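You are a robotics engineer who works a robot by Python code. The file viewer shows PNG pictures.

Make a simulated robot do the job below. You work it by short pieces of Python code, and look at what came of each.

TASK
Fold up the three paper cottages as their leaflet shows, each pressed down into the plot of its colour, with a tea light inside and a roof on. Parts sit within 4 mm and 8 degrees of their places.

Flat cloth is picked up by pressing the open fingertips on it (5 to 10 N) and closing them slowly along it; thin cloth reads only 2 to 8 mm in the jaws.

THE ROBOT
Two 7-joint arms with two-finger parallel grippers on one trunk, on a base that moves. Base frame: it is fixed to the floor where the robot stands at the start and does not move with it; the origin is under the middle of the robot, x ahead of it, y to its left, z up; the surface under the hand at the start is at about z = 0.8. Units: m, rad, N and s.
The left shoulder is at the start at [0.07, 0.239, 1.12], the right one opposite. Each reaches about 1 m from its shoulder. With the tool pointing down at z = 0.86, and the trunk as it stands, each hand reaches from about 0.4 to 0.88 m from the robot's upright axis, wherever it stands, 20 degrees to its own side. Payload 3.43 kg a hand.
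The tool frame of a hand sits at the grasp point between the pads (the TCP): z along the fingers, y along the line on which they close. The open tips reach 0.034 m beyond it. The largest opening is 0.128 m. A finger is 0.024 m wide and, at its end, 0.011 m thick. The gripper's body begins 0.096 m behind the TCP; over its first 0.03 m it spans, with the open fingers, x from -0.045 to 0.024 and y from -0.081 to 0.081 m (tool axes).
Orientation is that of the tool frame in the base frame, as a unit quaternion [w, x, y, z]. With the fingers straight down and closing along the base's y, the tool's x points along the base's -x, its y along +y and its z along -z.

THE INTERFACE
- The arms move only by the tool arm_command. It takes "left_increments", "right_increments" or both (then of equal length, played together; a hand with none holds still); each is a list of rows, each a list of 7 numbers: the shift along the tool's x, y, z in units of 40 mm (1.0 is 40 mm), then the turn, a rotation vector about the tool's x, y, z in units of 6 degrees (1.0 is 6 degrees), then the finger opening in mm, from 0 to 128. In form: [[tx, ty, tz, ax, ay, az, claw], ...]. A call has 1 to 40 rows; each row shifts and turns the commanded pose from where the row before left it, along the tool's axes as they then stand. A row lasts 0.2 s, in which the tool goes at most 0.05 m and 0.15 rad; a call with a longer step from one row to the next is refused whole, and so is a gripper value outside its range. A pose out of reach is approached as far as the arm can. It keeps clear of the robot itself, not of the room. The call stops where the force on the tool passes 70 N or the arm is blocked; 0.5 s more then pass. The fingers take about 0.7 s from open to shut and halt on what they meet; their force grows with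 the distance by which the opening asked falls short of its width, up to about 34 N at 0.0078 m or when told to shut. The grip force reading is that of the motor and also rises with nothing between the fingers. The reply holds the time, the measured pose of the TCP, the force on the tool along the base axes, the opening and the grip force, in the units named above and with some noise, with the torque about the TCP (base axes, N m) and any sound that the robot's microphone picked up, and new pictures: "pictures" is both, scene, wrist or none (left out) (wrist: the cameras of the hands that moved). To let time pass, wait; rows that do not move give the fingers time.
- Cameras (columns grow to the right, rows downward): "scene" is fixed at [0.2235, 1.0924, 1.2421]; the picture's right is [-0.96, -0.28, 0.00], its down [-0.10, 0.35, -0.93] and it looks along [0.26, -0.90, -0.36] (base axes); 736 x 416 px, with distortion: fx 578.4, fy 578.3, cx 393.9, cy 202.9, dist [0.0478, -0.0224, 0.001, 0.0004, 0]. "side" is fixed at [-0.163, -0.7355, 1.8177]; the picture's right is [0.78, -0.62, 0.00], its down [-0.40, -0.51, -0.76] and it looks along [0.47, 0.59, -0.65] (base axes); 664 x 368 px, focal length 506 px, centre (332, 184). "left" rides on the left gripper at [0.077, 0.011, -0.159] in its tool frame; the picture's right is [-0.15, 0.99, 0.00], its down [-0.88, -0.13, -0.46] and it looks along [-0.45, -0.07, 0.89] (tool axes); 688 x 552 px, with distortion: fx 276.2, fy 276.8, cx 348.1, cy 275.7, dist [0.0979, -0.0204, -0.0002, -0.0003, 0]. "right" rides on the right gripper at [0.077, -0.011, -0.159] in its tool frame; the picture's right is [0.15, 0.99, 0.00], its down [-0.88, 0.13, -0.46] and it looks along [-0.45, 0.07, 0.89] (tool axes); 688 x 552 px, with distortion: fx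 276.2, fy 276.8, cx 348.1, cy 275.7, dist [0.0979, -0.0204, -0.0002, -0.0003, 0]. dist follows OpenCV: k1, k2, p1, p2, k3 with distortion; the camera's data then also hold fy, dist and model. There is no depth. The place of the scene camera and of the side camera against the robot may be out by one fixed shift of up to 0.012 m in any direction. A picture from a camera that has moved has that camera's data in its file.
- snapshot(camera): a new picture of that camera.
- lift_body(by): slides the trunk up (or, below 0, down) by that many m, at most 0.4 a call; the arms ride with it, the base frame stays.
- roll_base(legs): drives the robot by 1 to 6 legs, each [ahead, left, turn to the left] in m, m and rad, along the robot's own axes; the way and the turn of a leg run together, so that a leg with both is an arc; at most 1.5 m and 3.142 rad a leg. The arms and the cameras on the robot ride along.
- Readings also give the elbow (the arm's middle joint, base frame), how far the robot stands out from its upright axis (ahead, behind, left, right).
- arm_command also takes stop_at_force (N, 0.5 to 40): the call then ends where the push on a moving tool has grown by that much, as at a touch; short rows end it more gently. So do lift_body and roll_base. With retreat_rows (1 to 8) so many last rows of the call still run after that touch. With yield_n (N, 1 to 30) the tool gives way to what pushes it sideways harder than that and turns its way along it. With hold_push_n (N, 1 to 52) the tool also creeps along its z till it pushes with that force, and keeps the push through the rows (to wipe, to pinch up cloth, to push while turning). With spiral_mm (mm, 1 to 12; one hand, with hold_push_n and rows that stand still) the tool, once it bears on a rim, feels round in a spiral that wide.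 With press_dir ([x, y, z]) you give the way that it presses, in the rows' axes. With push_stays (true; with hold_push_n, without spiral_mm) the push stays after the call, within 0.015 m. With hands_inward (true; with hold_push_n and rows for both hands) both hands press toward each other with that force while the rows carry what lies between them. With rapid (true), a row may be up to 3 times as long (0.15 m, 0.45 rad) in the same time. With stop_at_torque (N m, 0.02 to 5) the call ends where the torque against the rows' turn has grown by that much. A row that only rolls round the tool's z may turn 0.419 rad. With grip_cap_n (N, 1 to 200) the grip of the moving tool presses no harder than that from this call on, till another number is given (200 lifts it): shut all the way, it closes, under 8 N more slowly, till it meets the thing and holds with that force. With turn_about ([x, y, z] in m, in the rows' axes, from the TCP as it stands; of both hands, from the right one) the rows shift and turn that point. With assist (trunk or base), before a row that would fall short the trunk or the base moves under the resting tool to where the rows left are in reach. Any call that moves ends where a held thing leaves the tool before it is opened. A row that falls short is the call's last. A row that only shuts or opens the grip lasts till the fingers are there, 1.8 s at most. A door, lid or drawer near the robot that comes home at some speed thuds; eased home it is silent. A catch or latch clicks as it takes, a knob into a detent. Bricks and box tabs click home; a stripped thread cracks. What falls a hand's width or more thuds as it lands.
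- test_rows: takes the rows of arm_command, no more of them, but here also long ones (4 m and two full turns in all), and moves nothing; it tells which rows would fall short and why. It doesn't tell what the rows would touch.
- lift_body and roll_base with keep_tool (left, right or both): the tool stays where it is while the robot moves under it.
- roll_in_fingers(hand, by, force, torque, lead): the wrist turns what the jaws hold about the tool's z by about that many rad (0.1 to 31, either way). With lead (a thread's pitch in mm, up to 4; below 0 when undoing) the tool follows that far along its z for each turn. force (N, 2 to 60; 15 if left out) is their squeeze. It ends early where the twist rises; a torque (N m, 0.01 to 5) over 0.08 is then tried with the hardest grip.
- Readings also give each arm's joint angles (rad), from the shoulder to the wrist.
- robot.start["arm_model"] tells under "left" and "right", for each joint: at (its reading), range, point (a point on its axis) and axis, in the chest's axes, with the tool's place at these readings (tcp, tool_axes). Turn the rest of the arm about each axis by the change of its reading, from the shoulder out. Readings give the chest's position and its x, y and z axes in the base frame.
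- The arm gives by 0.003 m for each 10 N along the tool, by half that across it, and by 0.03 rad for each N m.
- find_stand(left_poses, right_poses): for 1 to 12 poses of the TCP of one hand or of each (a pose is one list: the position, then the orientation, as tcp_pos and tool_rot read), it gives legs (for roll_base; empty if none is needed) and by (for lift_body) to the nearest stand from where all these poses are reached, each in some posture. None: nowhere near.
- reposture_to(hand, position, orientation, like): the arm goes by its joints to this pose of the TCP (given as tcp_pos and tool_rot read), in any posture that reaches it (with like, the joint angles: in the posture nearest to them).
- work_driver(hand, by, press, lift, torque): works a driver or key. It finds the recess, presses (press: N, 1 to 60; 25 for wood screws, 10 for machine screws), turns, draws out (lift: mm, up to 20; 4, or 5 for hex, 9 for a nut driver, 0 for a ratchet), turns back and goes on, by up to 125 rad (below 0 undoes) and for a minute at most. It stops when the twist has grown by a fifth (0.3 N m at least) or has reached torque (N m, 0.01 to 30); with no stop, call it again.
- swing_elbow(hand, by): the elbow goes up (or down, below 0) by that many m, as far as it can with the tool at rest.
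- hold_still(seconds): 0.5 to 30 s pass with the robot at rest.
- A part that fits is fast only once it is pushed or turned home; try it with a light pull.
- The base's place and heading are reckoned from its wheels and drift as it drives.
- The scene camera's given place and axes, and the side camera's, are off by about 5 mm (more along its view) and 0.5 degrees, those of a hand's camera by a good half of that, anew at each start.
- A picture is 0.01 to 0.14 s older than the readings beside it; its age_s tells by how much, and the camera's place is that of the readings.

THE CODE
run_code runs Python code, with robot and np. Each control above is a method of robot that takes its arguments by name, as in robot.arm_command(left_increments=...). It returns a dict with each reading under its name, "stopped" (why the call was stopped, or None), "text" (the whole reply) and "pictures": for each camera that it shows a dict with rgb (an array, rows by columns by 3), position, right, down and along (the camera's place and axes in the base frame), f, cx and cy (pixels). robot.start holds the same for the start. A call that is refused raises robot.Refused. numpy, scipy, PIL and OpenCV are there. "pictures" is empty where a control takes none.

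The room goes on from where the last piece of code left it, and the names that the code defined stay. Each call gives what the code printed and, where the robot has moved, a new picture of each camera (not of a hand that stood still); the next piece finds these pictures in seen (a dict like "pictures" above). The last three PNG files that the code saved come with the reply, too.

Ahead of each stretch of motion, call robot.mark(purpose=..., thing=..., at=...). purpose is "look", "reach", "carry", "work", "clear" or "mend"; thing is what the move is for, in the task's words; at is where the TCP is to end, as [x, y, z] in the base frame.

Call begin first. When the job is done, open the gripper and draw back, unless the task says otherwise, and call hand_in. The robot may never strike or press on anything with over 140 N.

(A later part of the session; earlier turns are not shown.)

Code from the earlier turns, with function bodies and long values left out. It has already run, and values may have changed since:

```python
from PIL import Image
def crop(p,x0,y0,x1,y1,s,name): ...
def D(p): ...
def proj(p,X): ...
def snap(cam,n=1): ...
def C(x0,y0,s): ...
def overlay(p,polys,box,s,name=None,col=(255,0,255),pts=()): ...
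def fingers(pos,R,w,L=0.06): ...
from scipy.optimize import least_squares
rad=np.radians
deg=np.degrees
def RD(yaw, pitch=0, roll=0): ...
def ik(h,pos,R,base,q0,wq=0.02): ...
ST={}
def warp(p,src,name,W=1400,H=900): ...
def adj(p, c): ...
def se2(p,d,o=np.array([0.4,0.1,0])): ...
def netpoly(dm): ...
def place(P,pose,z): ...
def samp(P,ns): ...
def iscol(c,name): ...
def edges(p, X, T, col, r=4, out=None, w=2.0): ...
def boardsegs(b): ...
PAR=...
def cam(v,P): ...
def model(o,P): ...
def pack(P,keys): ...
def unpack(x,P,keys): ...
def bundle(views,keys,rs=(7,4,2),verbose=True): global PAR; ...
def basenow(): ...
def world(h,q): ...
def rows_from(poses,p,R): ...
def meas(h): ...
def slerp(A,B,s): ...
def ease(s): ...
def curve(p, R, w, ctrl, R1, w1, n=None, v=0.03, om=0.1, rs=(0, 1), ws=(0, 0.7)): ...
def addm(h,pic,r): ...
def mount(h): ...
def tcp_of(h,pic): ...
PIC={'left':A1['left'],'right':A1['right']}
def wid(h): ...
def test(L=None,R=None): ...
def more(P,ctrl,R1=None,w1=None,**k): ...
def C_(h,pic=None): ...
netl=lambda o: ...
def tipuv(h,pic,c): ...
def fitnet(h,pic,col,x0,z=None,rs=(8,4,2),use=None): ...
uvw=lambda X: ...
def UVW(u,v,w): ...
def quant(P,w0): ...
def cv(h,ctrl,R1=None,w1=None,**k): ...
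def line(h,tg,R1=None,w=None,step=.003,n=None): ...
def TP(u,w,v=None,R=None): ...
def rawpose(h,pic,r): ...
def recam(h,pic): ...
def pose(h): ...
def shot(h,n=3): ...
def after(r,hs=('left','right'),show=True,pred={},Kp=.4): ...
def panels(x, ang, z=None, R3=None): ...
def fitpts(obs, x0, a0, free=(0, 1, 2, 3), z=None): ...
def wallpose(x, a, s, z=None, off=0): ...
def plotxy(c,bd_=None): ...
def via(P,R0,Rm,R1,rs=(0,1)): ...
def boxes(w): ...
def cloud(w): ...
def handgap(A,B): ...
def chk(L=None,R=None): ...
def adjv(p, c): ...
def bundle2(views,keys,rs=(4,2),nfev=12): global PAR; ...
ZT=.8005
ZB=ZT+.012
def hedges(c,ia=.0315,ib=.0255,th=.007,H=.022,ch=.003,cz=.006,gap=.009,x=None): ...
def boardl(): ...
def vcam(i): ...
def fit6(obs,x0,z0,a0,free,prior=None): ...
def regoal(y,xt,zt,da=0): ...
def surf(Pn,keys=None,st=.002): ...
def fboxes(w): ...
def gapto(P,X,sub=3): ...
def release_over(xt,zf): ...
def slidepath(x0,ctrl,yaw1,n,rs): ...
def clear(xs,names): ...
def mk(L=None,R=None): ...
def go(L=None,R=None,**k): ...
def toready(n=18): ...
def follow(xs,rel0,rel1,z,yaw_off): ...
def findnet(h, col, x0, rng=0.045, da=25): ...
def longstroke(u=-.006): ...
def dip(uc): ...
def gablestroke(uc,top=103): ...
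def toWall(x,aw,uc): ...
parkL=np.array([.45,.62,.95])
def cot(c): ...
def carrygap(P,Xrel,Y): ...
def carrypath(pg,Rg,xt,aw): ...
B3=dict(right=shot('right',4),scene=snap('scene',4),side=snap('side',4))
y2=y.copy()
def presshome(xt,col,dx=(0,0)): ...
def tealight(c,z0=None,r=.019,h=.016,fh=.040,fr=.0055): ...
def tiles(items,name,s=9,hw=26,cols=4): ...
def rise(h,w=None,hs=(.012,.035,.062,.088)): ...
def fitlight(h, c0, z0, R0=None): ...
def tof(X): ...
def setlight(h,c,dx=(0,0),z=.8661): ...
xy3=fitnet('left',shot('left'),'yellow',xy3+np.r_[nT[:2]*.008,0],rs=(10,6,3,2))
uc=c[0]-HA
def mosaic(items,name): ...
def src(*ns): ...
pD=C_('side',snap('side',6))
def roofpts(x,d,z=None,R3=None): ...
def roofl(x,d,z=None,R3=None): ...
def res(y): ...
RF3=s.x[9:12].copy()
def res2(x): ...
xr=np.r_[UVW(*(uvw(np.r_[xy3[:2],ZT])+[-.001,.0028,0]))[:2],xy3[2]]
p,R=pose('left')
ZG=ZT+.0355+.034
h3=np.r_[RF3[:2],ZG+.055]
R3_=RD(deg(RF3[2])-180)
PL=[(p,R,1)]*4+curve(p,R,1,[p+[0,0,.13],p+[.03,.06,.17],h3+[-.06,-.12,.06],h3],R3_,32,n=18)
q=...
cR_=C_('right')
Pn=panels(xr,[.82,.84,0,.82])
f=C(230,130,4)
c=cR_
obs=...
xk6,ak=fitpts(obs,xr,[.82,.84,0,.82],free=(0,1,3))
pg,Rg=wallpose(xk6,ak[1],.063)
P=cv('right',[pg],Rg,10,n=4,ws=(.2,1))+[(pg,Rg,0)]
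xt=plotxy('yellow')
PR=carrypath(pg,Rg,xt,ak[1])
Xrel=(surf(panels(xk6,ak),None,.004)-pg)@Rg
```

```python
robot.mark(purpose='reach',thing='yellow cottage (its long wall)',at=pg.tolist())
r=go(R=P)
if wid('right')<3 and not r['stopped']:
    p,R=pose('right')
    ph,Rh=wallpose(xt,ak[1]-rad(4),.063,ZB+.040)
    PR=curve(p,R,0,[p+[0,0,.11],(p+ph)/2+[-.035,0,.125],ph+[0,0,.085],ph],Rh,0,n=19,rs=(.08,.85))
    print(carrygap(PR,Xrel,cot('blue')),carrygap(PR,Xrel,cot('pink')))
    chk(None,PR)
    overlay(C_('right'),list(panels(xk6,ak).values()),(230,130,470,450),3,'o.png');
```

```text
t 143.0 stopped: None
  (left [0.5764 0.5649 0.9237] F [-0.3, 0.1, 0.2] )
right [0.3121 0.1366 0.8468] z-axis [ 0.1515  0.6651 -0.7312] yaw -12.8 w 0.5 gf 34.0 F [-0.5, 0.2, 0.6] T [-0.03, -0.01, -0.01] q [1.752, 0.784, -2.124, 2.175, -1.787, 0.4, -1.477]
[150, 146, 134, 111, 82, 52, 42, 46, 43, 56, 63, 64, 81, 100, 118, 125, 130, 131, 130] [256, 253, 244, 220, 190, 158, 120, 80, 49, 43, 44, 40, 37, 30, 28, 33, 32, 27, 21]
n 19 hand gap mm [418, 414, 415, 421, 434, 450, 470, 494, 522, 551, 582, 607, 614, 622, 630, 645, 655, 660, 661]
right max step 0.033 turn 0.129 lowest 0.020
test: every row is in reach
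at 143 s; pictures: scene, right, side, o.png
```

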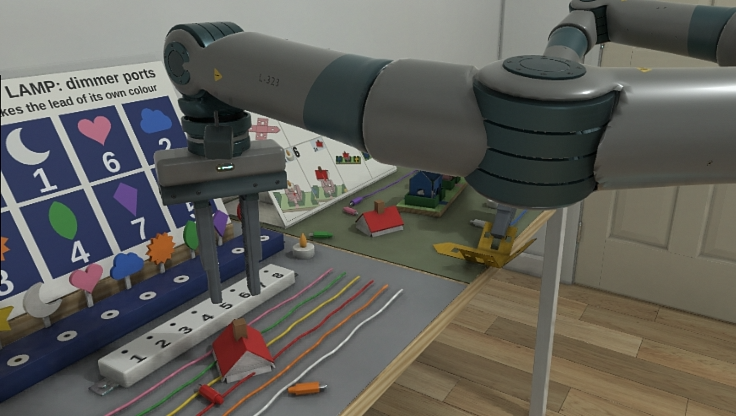

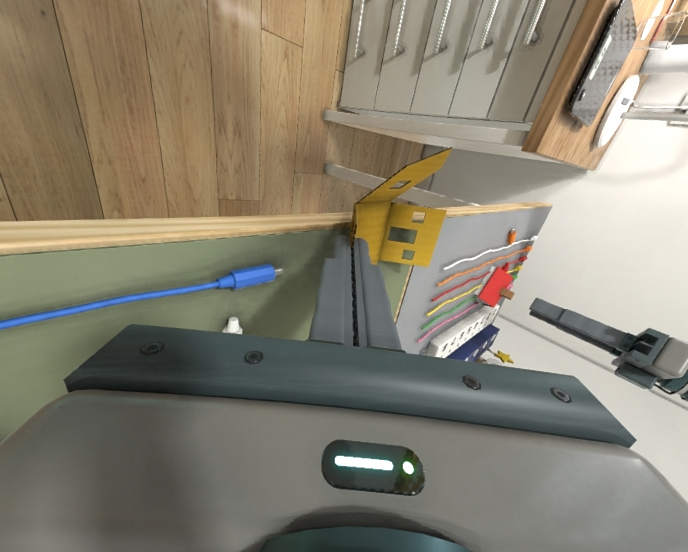

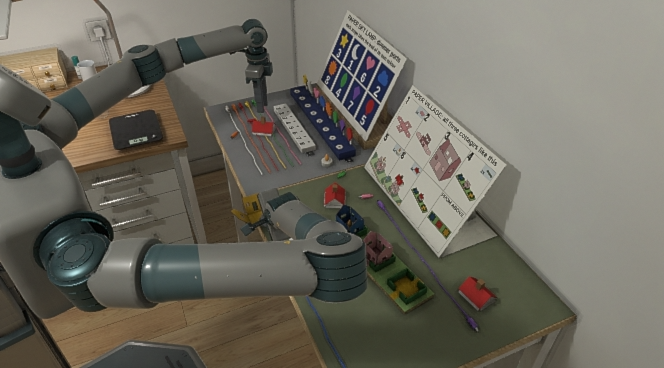

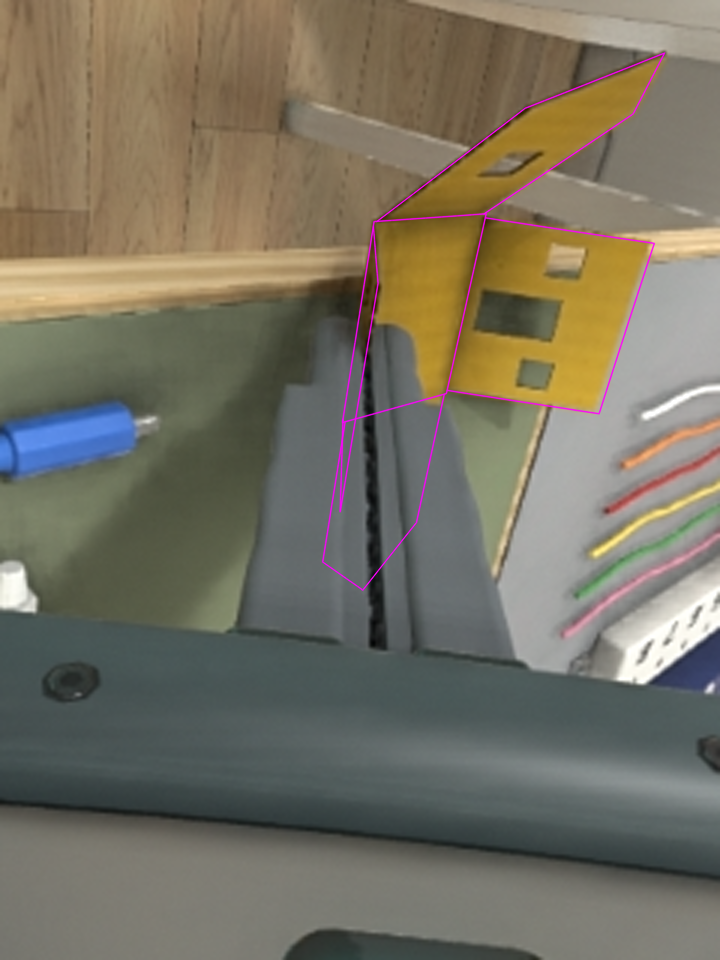

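```python
robot.mark(purpose='carry',thing='yellow cottage',at=ph.tolist())
r=go(R=PR)
cR_=C_('right');pD=C_('side',snap('side',4));pS=C_('scene',snap('scene',4))
Pn=panels(xt,[.8,ak[1]-rad(4),0,.84],ZB+.040)
overlay(cR_,list(Pn.values())+hedges('yellow',.031,.025,.006,.02)+boardl(),(230,110,500,380),4,'o.png')
crop(cR_,230,110,500,380,4,'c.png')
overlay(pD,list(Pn.values()),(340,220,470,330),8,'d.png');
```

```text
t 147.8 stopped: None
  (left [0.5767 0.5646 0.9236] F [0.1, -0.1, 0.3] )
right [ 0.3966 -0.2406  0.8947] z-axis [ 0.73   -0.0573 -0.681 ] yaw -94.7 w 0.5 gf 33.2 F [0.5, -1.3, 0.4] T [0.01, 0.02, 0.0] q [1.806, 1.375, -2.051, 2.203, -2.485, 0.937, -0.3]
at 148 s; pictures: scene, right, side, o.png, c.png, d.png
```

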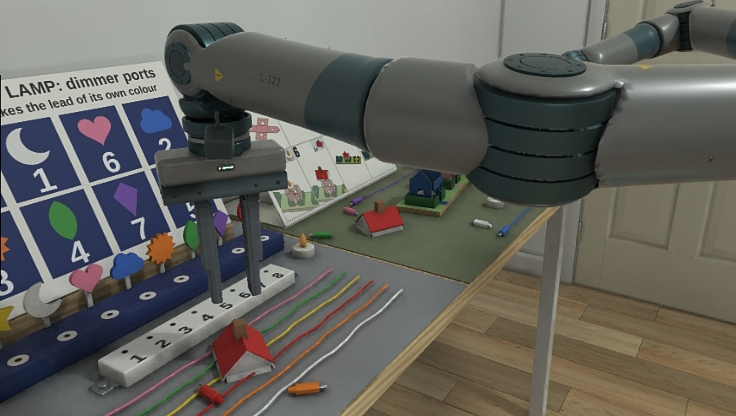

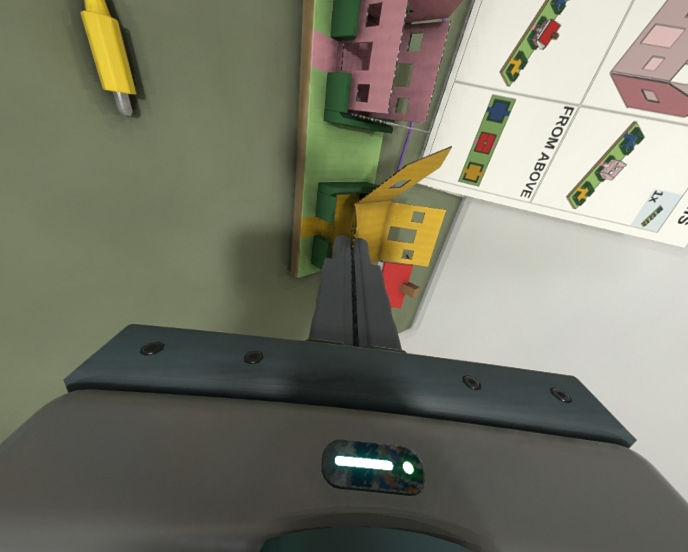

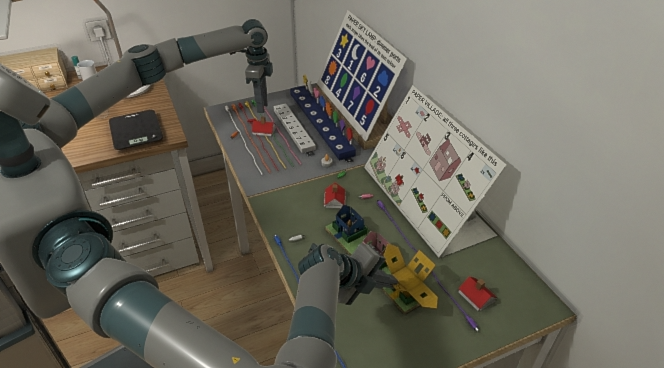

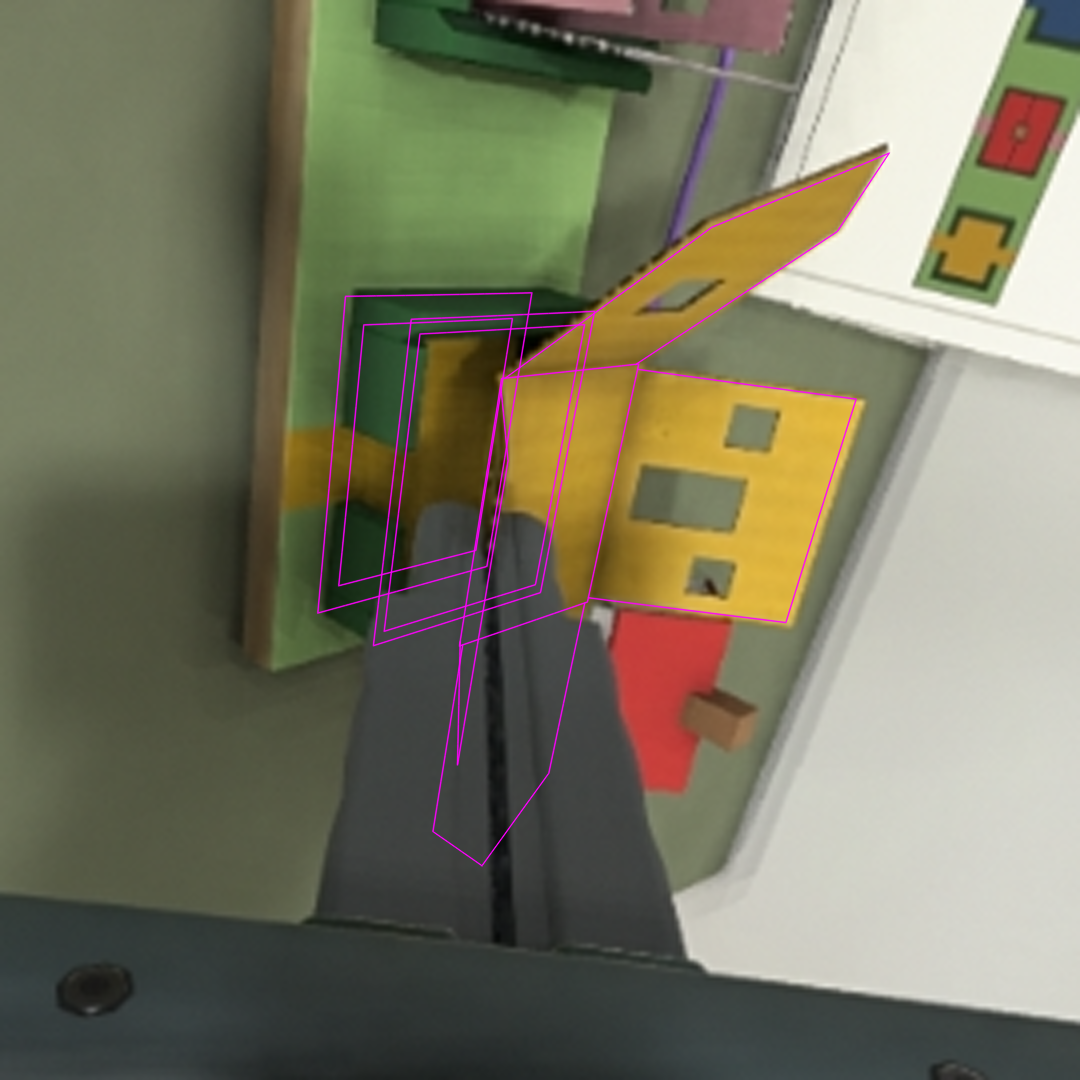

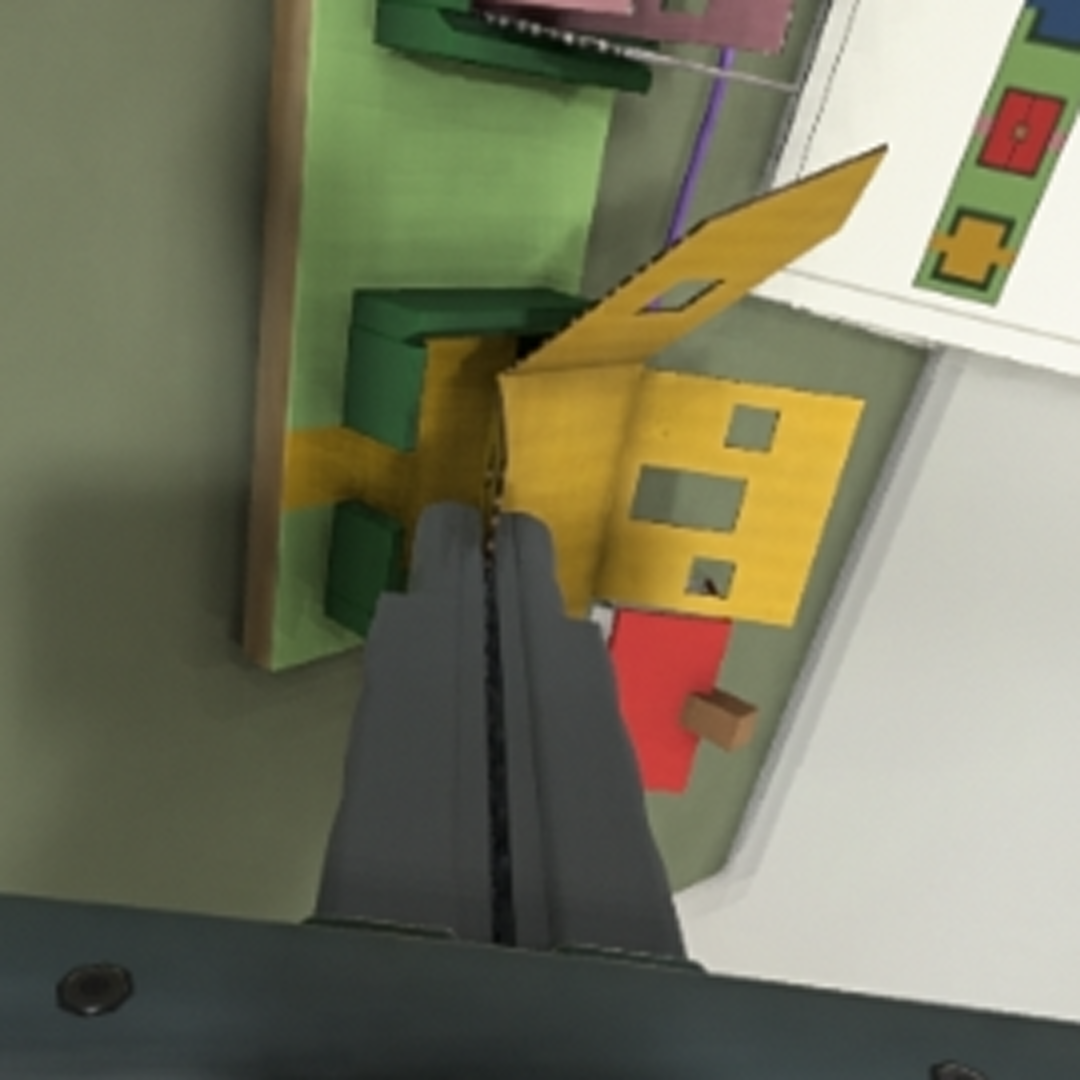

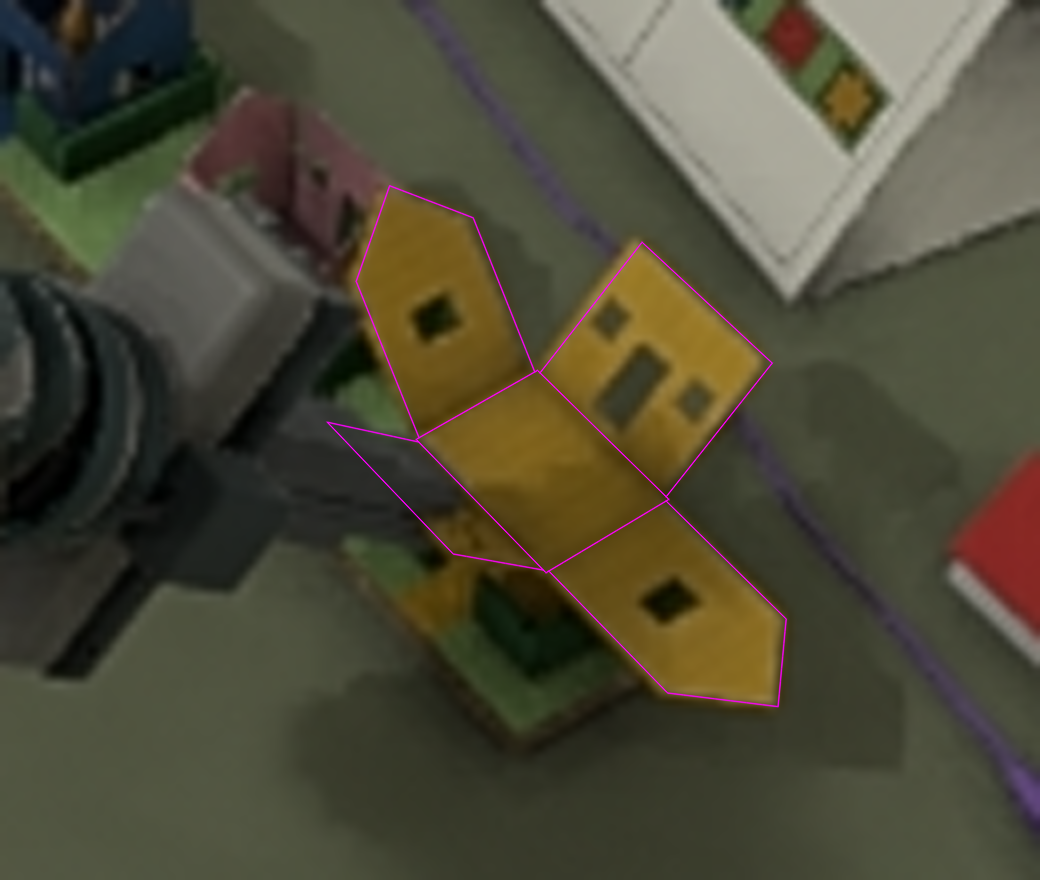

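```python
f=C(230,110,4);c=cR_;fd=C(340,220,8)
obs=[(c,'F',2,f(499,375)),(c,'F',1,f(643,365)),(c,'W+',1,f(865,400)),(c,'W+',2,f(792,626)),(c,'G-',2,f(887,149)),(c,'G-',1,f(708,221)),(c,'G-',3,f(838,232)),(c,'F',0,f(592,600))]
y,a,Pn=fit6(obs,xt,ZB+.04,[.8,.75,0,.84],(0,3),prior=lambda y,a:np.array([y[5]/.01,(a[0]-.80)/.02,(a[3]-.843)/.02]))
print('plot',xt)
hp=[((-.031,-.025,0),(428,339)),((-.037,-.031,.02),(355,291)),((-.037,.031,.02),(541,289)),((.037,-.031,.02),(327,613))]
L,W=PAR['bd'][:2]
hp.append(((L-.12,-W,0),(275,668)))
def g(x): return np.concatenate([proj(c,place(np.array([X]),x,ZB))[0]-f(*u) for X,u in hp])
print(np.round(g(xt),1))
s=least_squares(lambda d:g(xt+np.r_[d,0]),[0,0],x_scale=.001);print(s.x,np.round(s.fun,1))
bl=boardl()[0];bl=np.concatenate([np.linspace(bl[i],bl[i+1],30) for i in range(4)]);bl=bl[bl[:,1]<-.05]
overlay(cR_,hedges('pink',.031,.025,.006,.02)+hedges('yellow',.031,.025,.006,.02)+list(panels(plotxy('pink'),[1.53]*4,ZB+.001).values()),(270,0,480,290),4,'o.png',pts=bl);
```

```text
xy [ 0.4678 -0.2457] yaw -94.8 z-ZB 0.0401 roll 2.0 pitch -0.1 walls [45.9 43.   0.  48.2] res [ 0.5 -0.2  0.1 -0.4 -0.4  0.2 -0.  -0.  -0.   0.1 -0.4  0.4  0.5 -0.5 -0.2  0.5 -0.2  0.1 -0.1]
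plot [ 0.4673 -0.2461 -1.6503]
[-16.2  -3.6  13.9   6.9  13.3   5.4  11.5   8.   -3.9   2. ]
[-0.0036  0.0036] [-19.2  -7.4  10.9   2.8  11.5   2.    8.8   5.9  -7.1  -0. ]
at 148 s; pictures: o.png
```

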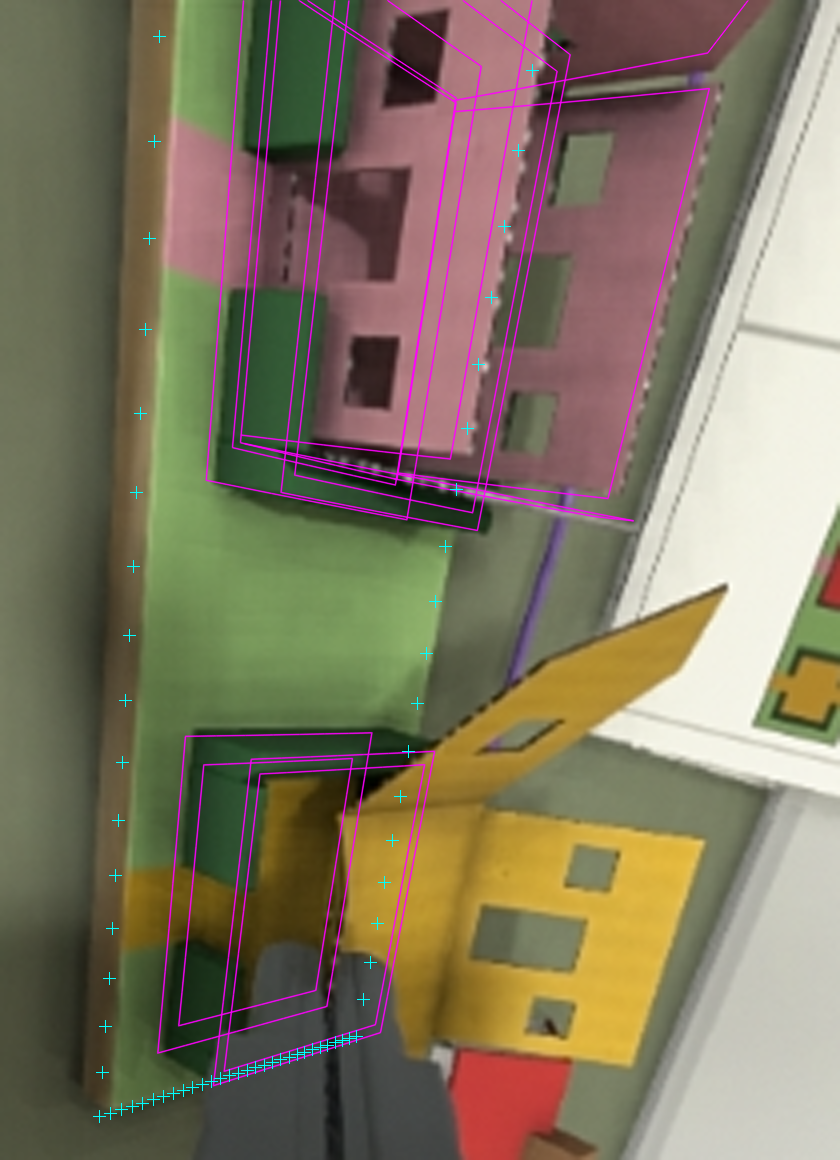

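```python
pD=C_('side',snap('side',8))
pol=hedges('blue',.031,.025,.006,.02)[2:]+hedges('yellow',.031,.025,.006,.02)[2:]+boardl()
a_=overlay(pD,pol,(315,200,445,320),6);b_=overlay(vcam(6),pol,(315,200,445,320),6)
Image.fromarray(np.hstack([a_,b_])).save('d.png')
hp=[((-.031,-.025,.02),(428,339)),((-.037,-.031,0),(355,291)),((-.037,.031,0),(541,289)),((.037,-.031,0),(327,613)),((L-.12,-W,0),(275,668))]
print(np.round(g(xt),1))
s=least_squares(lambda d:g(xt+np.r_[d,0]),[0,0],x_scale=.001);print(s.x,np.round(s.fun,1))
print(rawpose('right',PIC['right'],r),pose('right'))
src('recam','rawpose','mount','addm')
```

```text
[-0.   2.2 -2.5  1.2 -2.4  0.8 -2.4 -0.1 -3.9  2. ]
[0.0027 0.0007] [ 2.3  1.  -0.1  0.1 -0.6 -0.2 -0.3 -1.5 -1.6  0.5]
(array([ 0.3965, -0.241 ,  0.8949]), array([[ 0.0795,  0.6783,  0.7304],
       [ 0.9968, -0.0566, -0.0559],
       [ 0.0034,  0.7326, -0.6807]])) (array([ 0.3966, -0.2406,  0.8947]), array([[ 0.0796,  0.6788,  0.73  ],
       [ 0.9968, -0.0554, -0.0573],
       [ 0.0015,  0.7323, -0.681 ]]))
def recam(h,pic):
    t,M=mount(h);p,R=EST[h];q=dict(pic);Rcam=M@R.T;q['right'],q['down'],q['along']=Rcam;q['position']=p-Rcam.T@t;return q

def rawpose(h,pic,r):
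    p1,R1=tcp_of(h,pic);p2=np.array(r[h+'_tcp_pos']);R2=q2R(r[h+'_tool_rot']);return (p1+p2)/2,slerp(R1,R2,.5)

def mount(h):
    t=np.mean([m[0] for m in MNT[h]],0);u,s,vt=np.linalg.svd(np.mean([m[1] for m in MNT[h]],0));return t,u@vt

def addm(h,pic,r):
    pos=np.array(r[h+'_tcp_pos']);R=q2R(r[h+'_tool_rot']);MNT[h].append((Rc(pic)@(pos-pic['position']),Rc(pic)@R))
at 148 s; pictures: d.png
```

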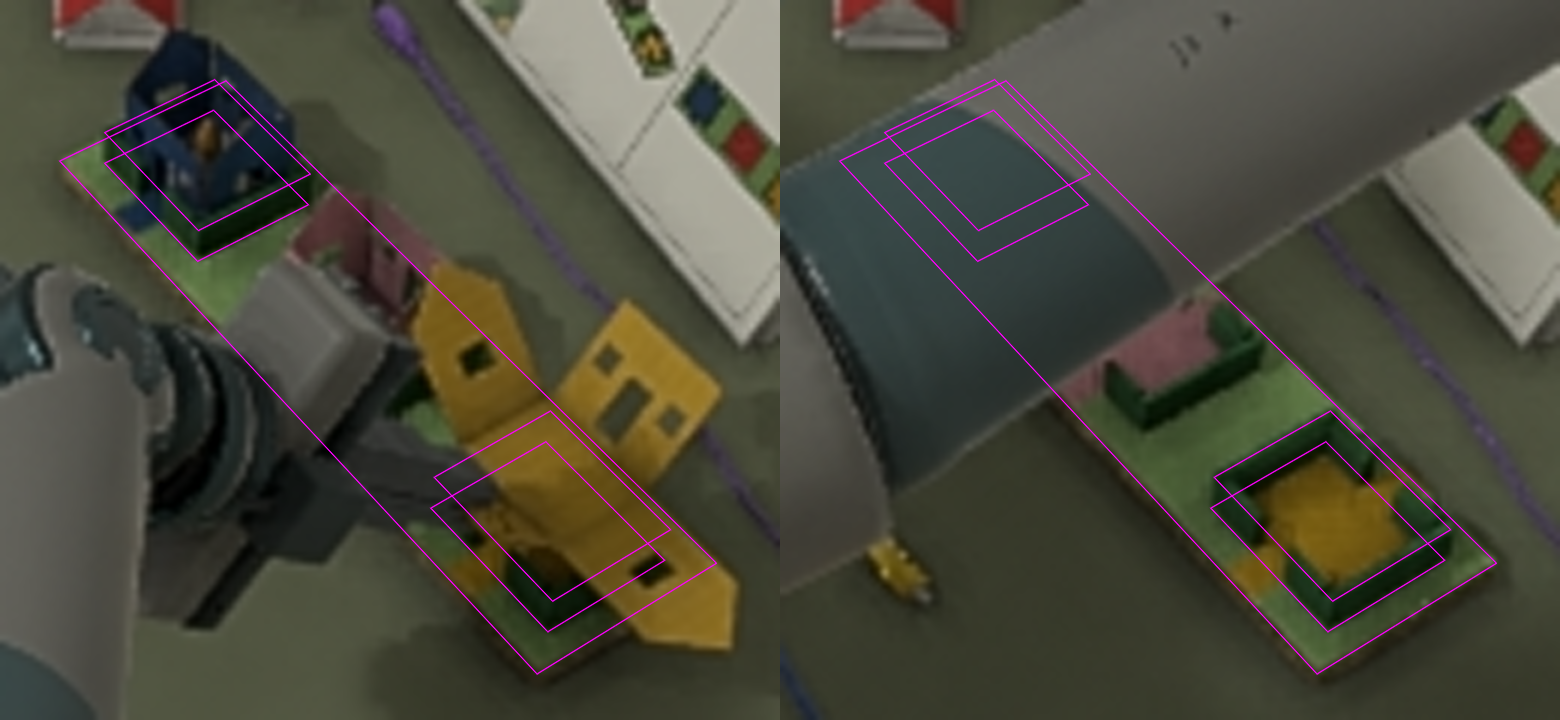

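```python
print(type(B3),B3.keys() if isinstance(B3,dict) else '')
pb3=B3 if 'rgb' in B3 else (B3['pictures']['right'] if 'pictures' in B3 else B3['right'])
print(pb3['position'])
c3=C_('right',pb3)
a_=overlay(c3,hedges('pink',.031,.025,.006,.02),(280,140,440,290),5,pts=bl)
b_=overlay(cR_,hedges('yellow',.031,.025,.006,.02),(280,140,440,290),5,pts=bl)
Image.fromarray(np.hstack([a_,b_])).save('d.png');print(y2)
```

```text
<class 'dict'> dict_keys(['right', 'scene', 'side'])
[ 0.2924 -0.0338  0.9988]
[ 0.477  -0.1257 -1.654   0.8535  0.0237 -0.0002  0.8763  0.8342]
at 148 s; pictures: d.png
```

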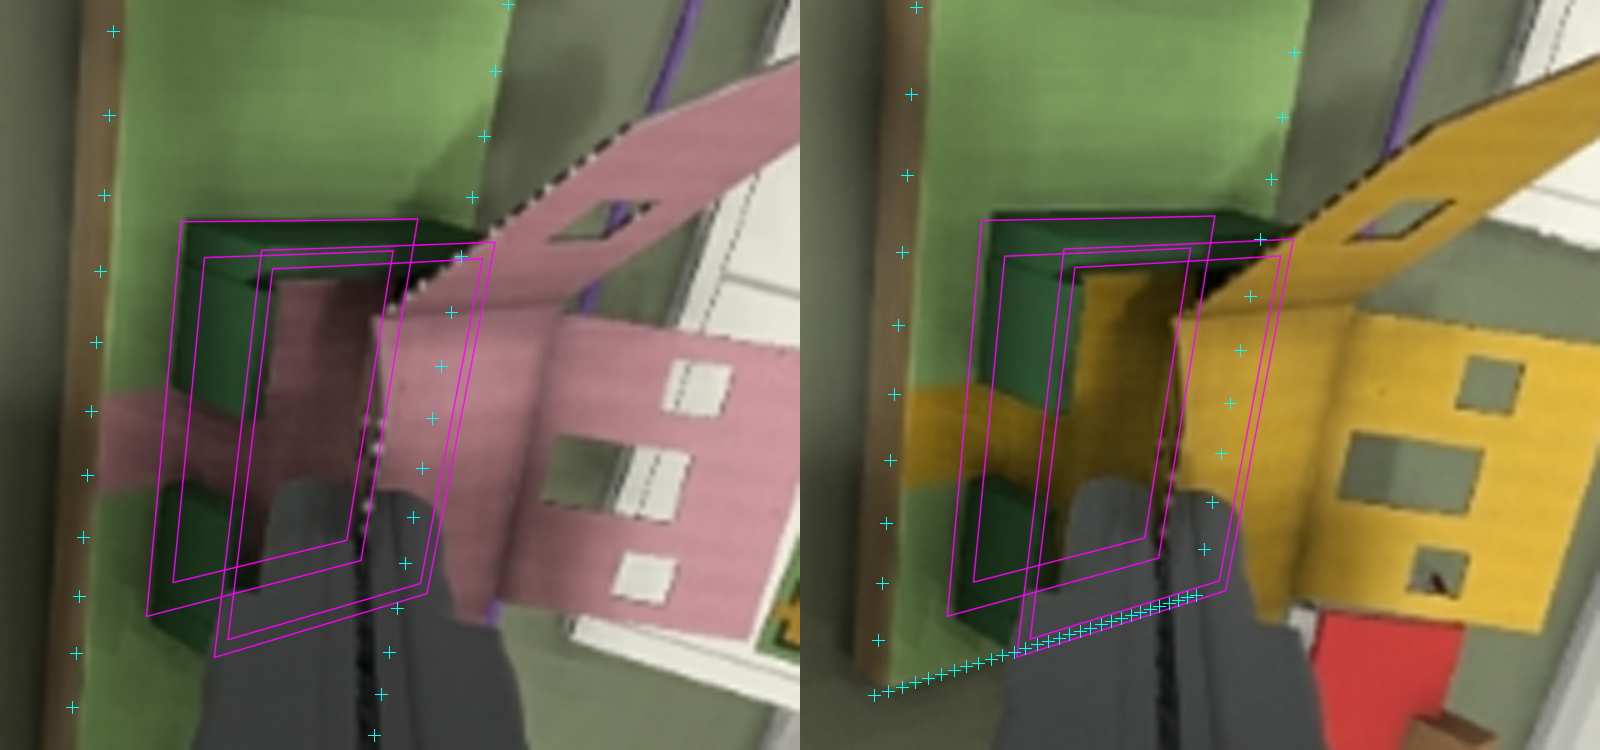

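```python
xt=plotxy('yellow')+[.0015,.0009,0]
p1,R1=regoal(y,xt,ZB+.020,rad(3));print(p1-pose('right')[0])
robot.mark(purpose='carry',thing='yellow cottage',at=p1.tolist())
r=go(R=cv('right',[p1],R1,0,n=4))
cR_=C_('right');pD=C_('side',snap('side',4))
Pn=panels(xt,[.8,ak[1]-rad(1),0,.84],ZB+.020)
overlay(cR_,list(Pn.values())+hedges('yellow',.031,.025,.006,.02,x=xt),(230,110,500,380),4,'o.png')
overlay(pD,list(Pn.values()),(340,220,470,330),8,'d.png');
```

```text
[ 0.0032  0.     -0.0177]
t 149.0 stopped: None
  (left [0.5769 0.5643 0.9234] F [0.9, -0.2, 0.6] )
right [ 0.3997 -0.2403  0.8774] z-axis [ 0.6939 -0.0489 -0.7184] yaw -94.4 w 0.5 gf 33.5 F [-0.6, 0.6, 0.8] T [0.02, -0.05, 0.03] q [1.789, 1.349, -2.056, 2.164, -2.433, 0.922, -0.332]
at 149 s; pictures: scene, right, side, o.png, d.png
```

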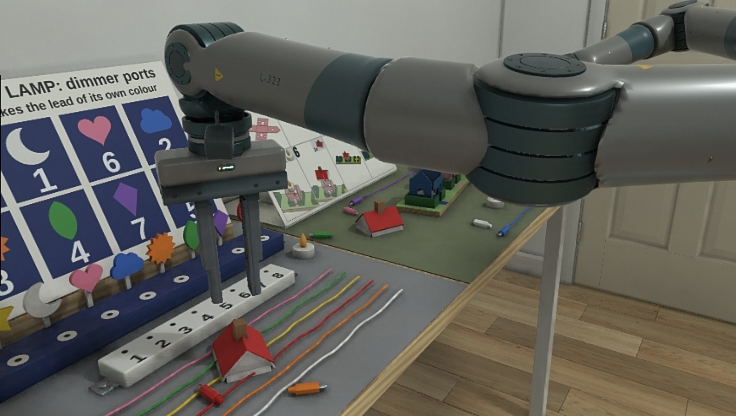

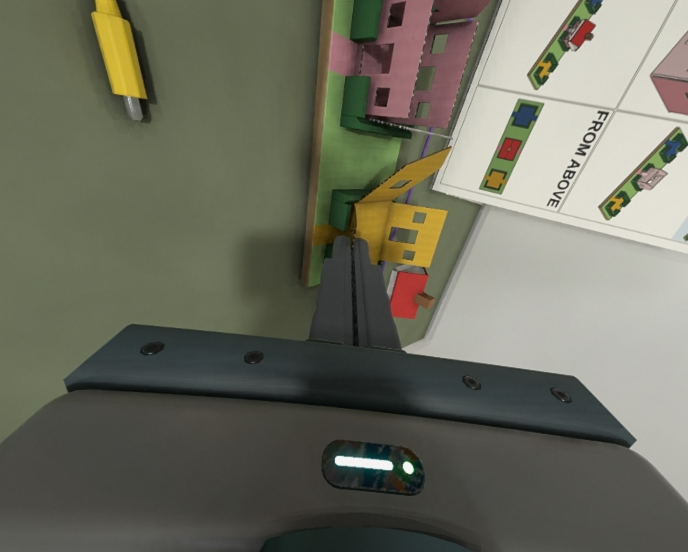

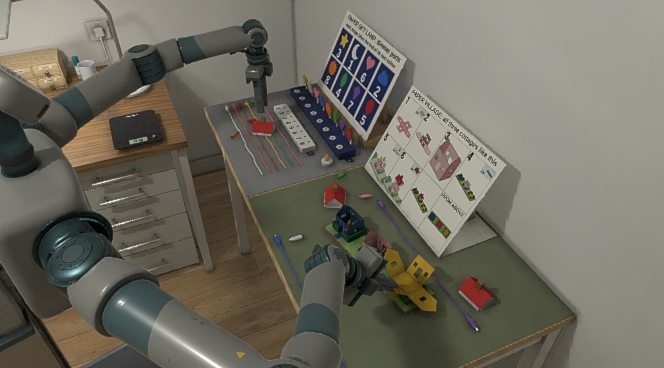

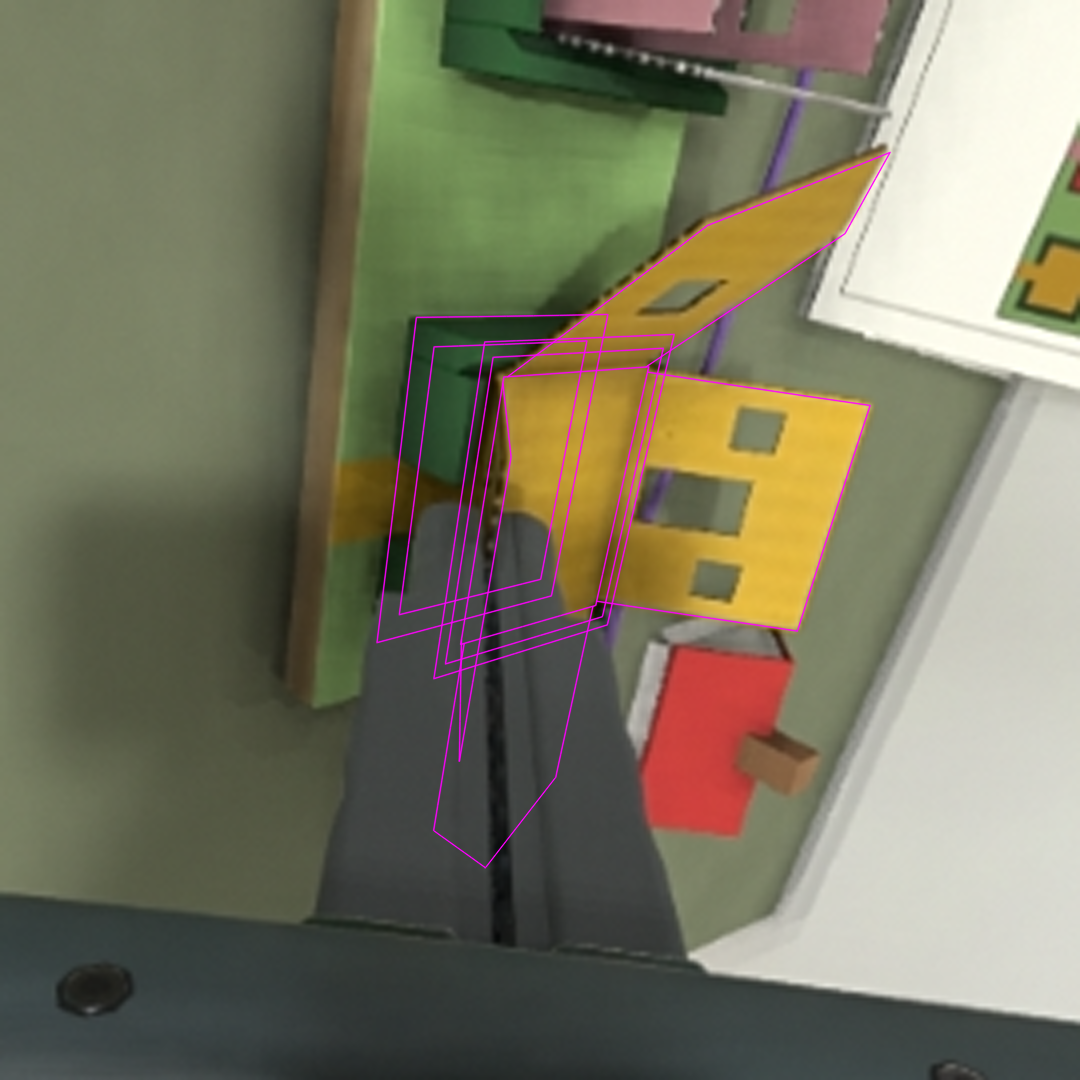

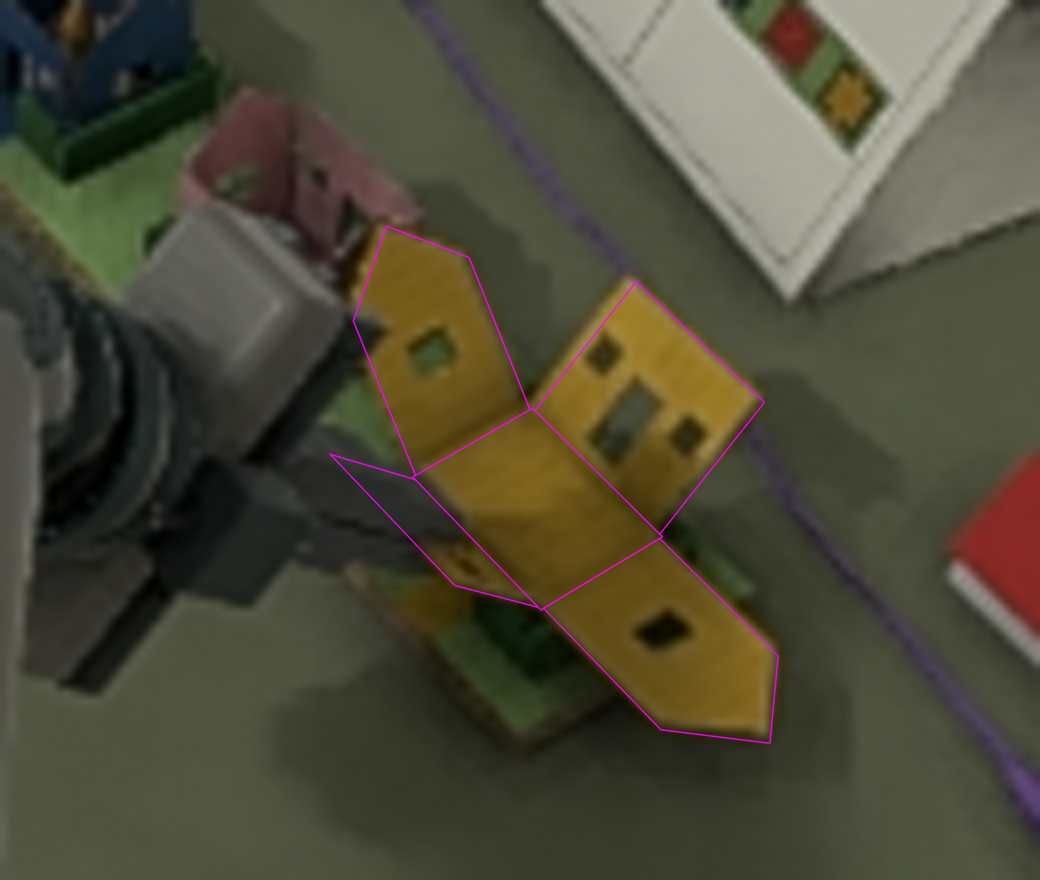

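```python
xt=plotxy('yellow')+[.0006,.0006,0]
P=release_over(xt,ZB+.0195)
print(gapto(P,surf(Pn,['W+','G-','G+','F'])),gapto(P,surf(Pn,['W-'])),gapto(P,cot('pink')))
chk(None,P)
robot.mark(purpose='reach',thing='floor of the yellow cottage',at=P[-1][0].tolist())
r=go(R=P)
cR_=C_('right');pD=C_('side',snap('side',4))
Pn=panels(xt,[.8,.82,0,.84],ZB+.020)
overlay(cR_,list(Pn.values())+hedges('yellow',.031,.025,.006,.02,x=xt)[2:3],(220,90,480,350),4,'o.png')
overlay(pD,list(Pn.values()),(340,220,470,330),8,'d.png');
```

```text
[30.2, 32.9, 42.4, 55.3, 63.6, 68.4, 72.2, 72.3, 68.9, 63.1, 55.1, 45.8, 33.6, 22.0, 14.5] [5.7, 5.7, 5.7, 6.6, 15.4, 22.0, 28.0, 31.6, 35.1, 39.4, 42.1, 37.8, 30.8, 23.8, 18.8] [75.7, 76.0, 77.8, 81.9, 86.6, 89.7, 92.2, 90.3, 85.3, 79.6, 75.8, 74.7, 74.5, 74.4, 74.4]
n 15 hand gap mm [660, 661, 663, 665, 665, 662, 657, 652, 647, 643, 641, 640, 640, 640, 640]
right max step 0.019 turn 0.116 lowest 0.034
test: every row is in reach
t 152.9 stopped: None
  (left [0.5771 0.5643 0.9234] F [0.2, 0.8, 0.4] )
right [ 0.4677 -0.2455  0.8814] z-axis [-0.0006  0.0007 -1.    ] yaw -94.5 w 0.1 gf 27.0 F [0.7, 0.0, -0.3] T [0.02, 0.01, 0.02] q [1.838, 0.897, -2.033, 1.367, -1.353, 1.36, -1.084]
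at 153 s; pictures: scene, right, side, o.png, d.png
```

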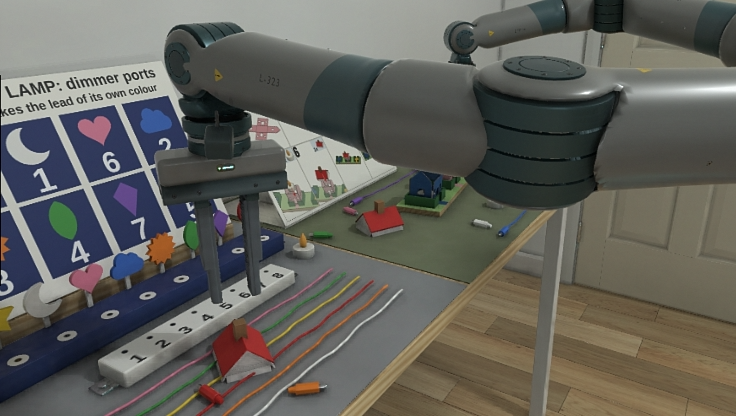

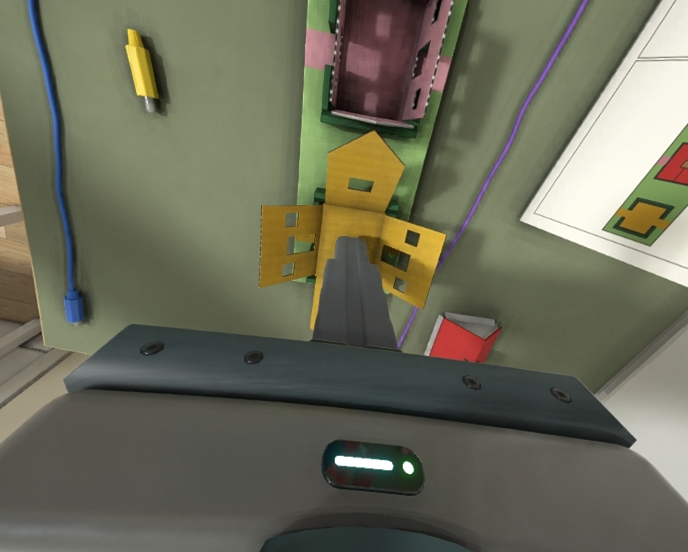

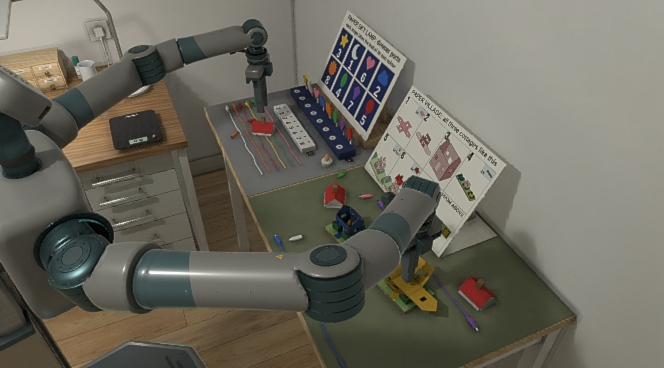

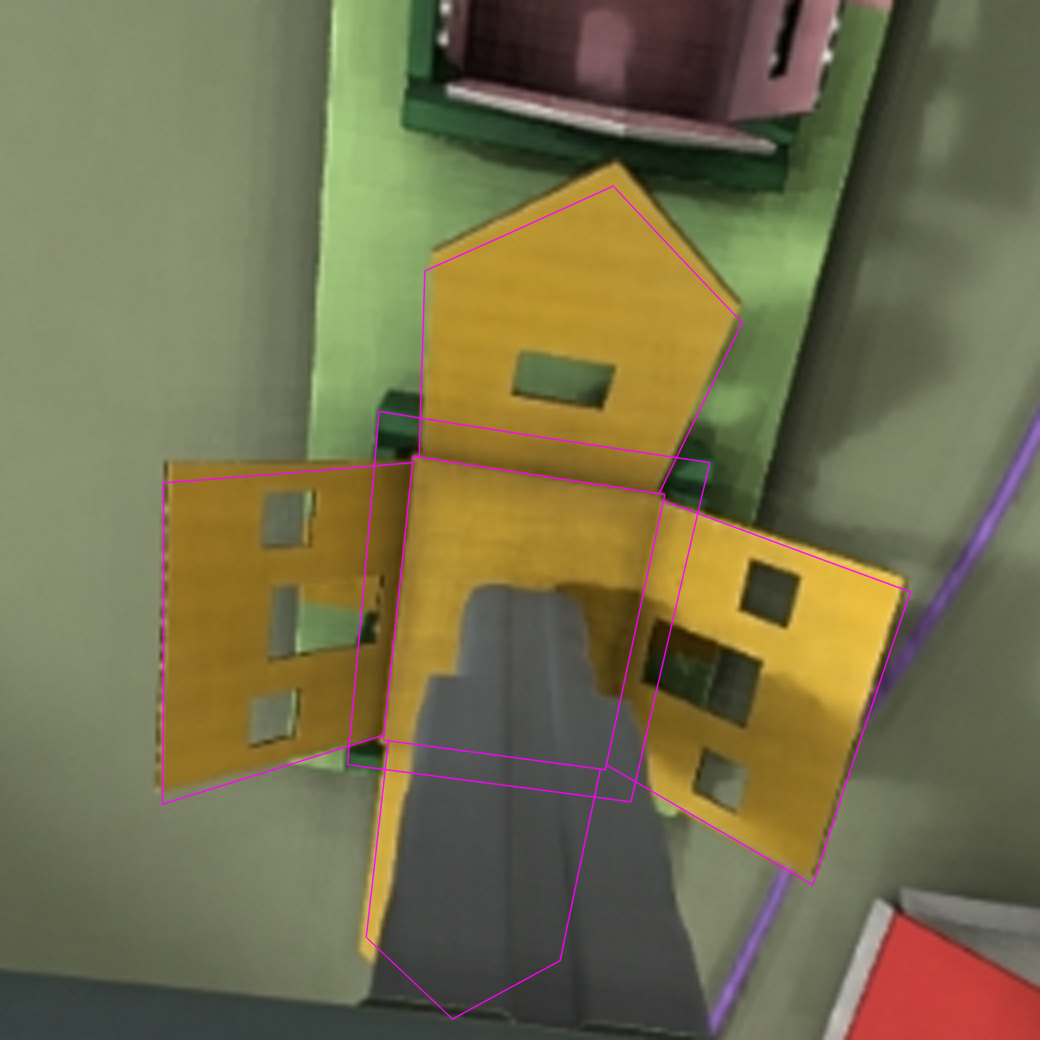

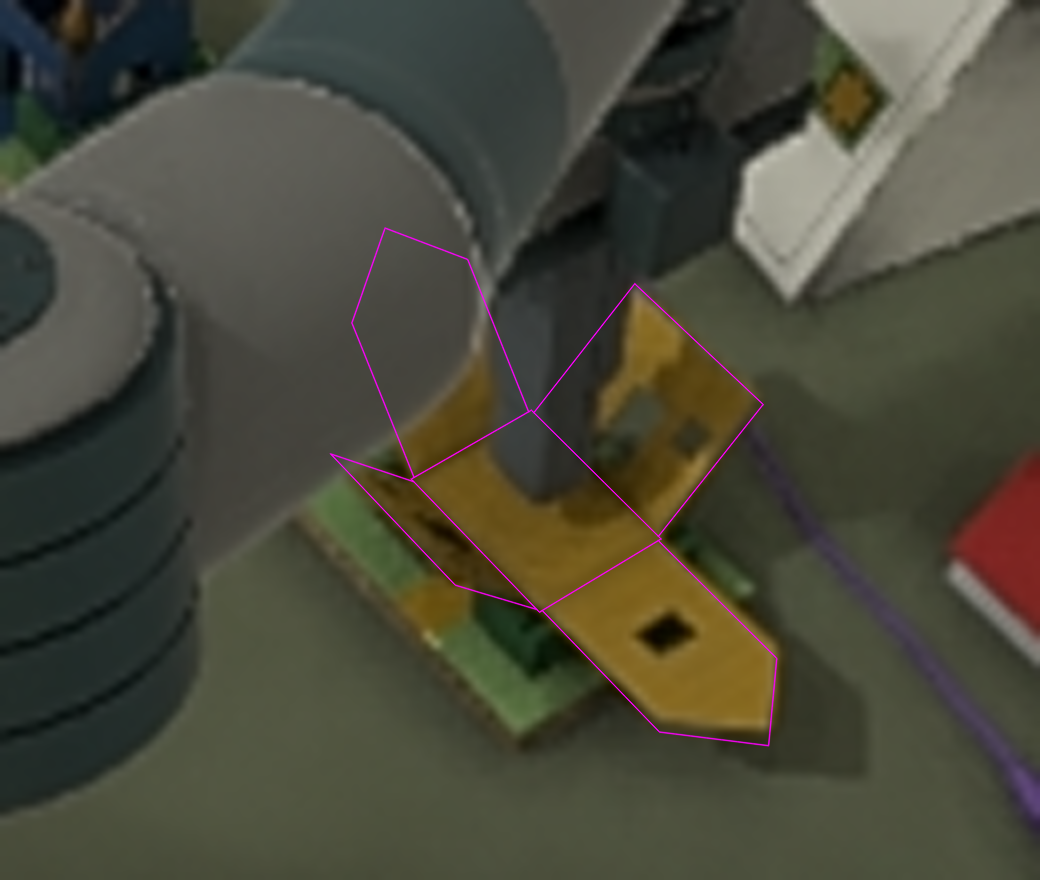

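```python
presshome(xt,'yellow')
cR_=C_('right');pD=C_('side',snap('side',4))
Pn=panels(xt,[1.53]*4,ZB+.001)
overlay(cR_,list(Pn.values())+hedges('yellow',.031,.025,.006,.02,x=xt)[2:3],(220,90,480,350),4,'o.png')
overlay(pD,[],(340,220,470,330),8,'d.png');
```

```text
(right off its aim by [-0.0007  0.0001  0.0055] )
t 155.2 stopped: None
  (left [0.5766 0.5644 0.9233] F [0.0, 0.3, -0.9] )
right [ 0.4672 -0.2454  0.848 ] z-axis [ 0.003  -0.0012 -1.    ] yaw -94.9 w 0.1 gf 26.8 F [0.1, -2.3, 9.4] T [-0.07, 0.0, 0.0] q [1.778, 0.894, -2.033, 1.363, -1.379, 1.302, -1.07]
at 155 s; pictures: scene, right, side, o.png, d.png
```

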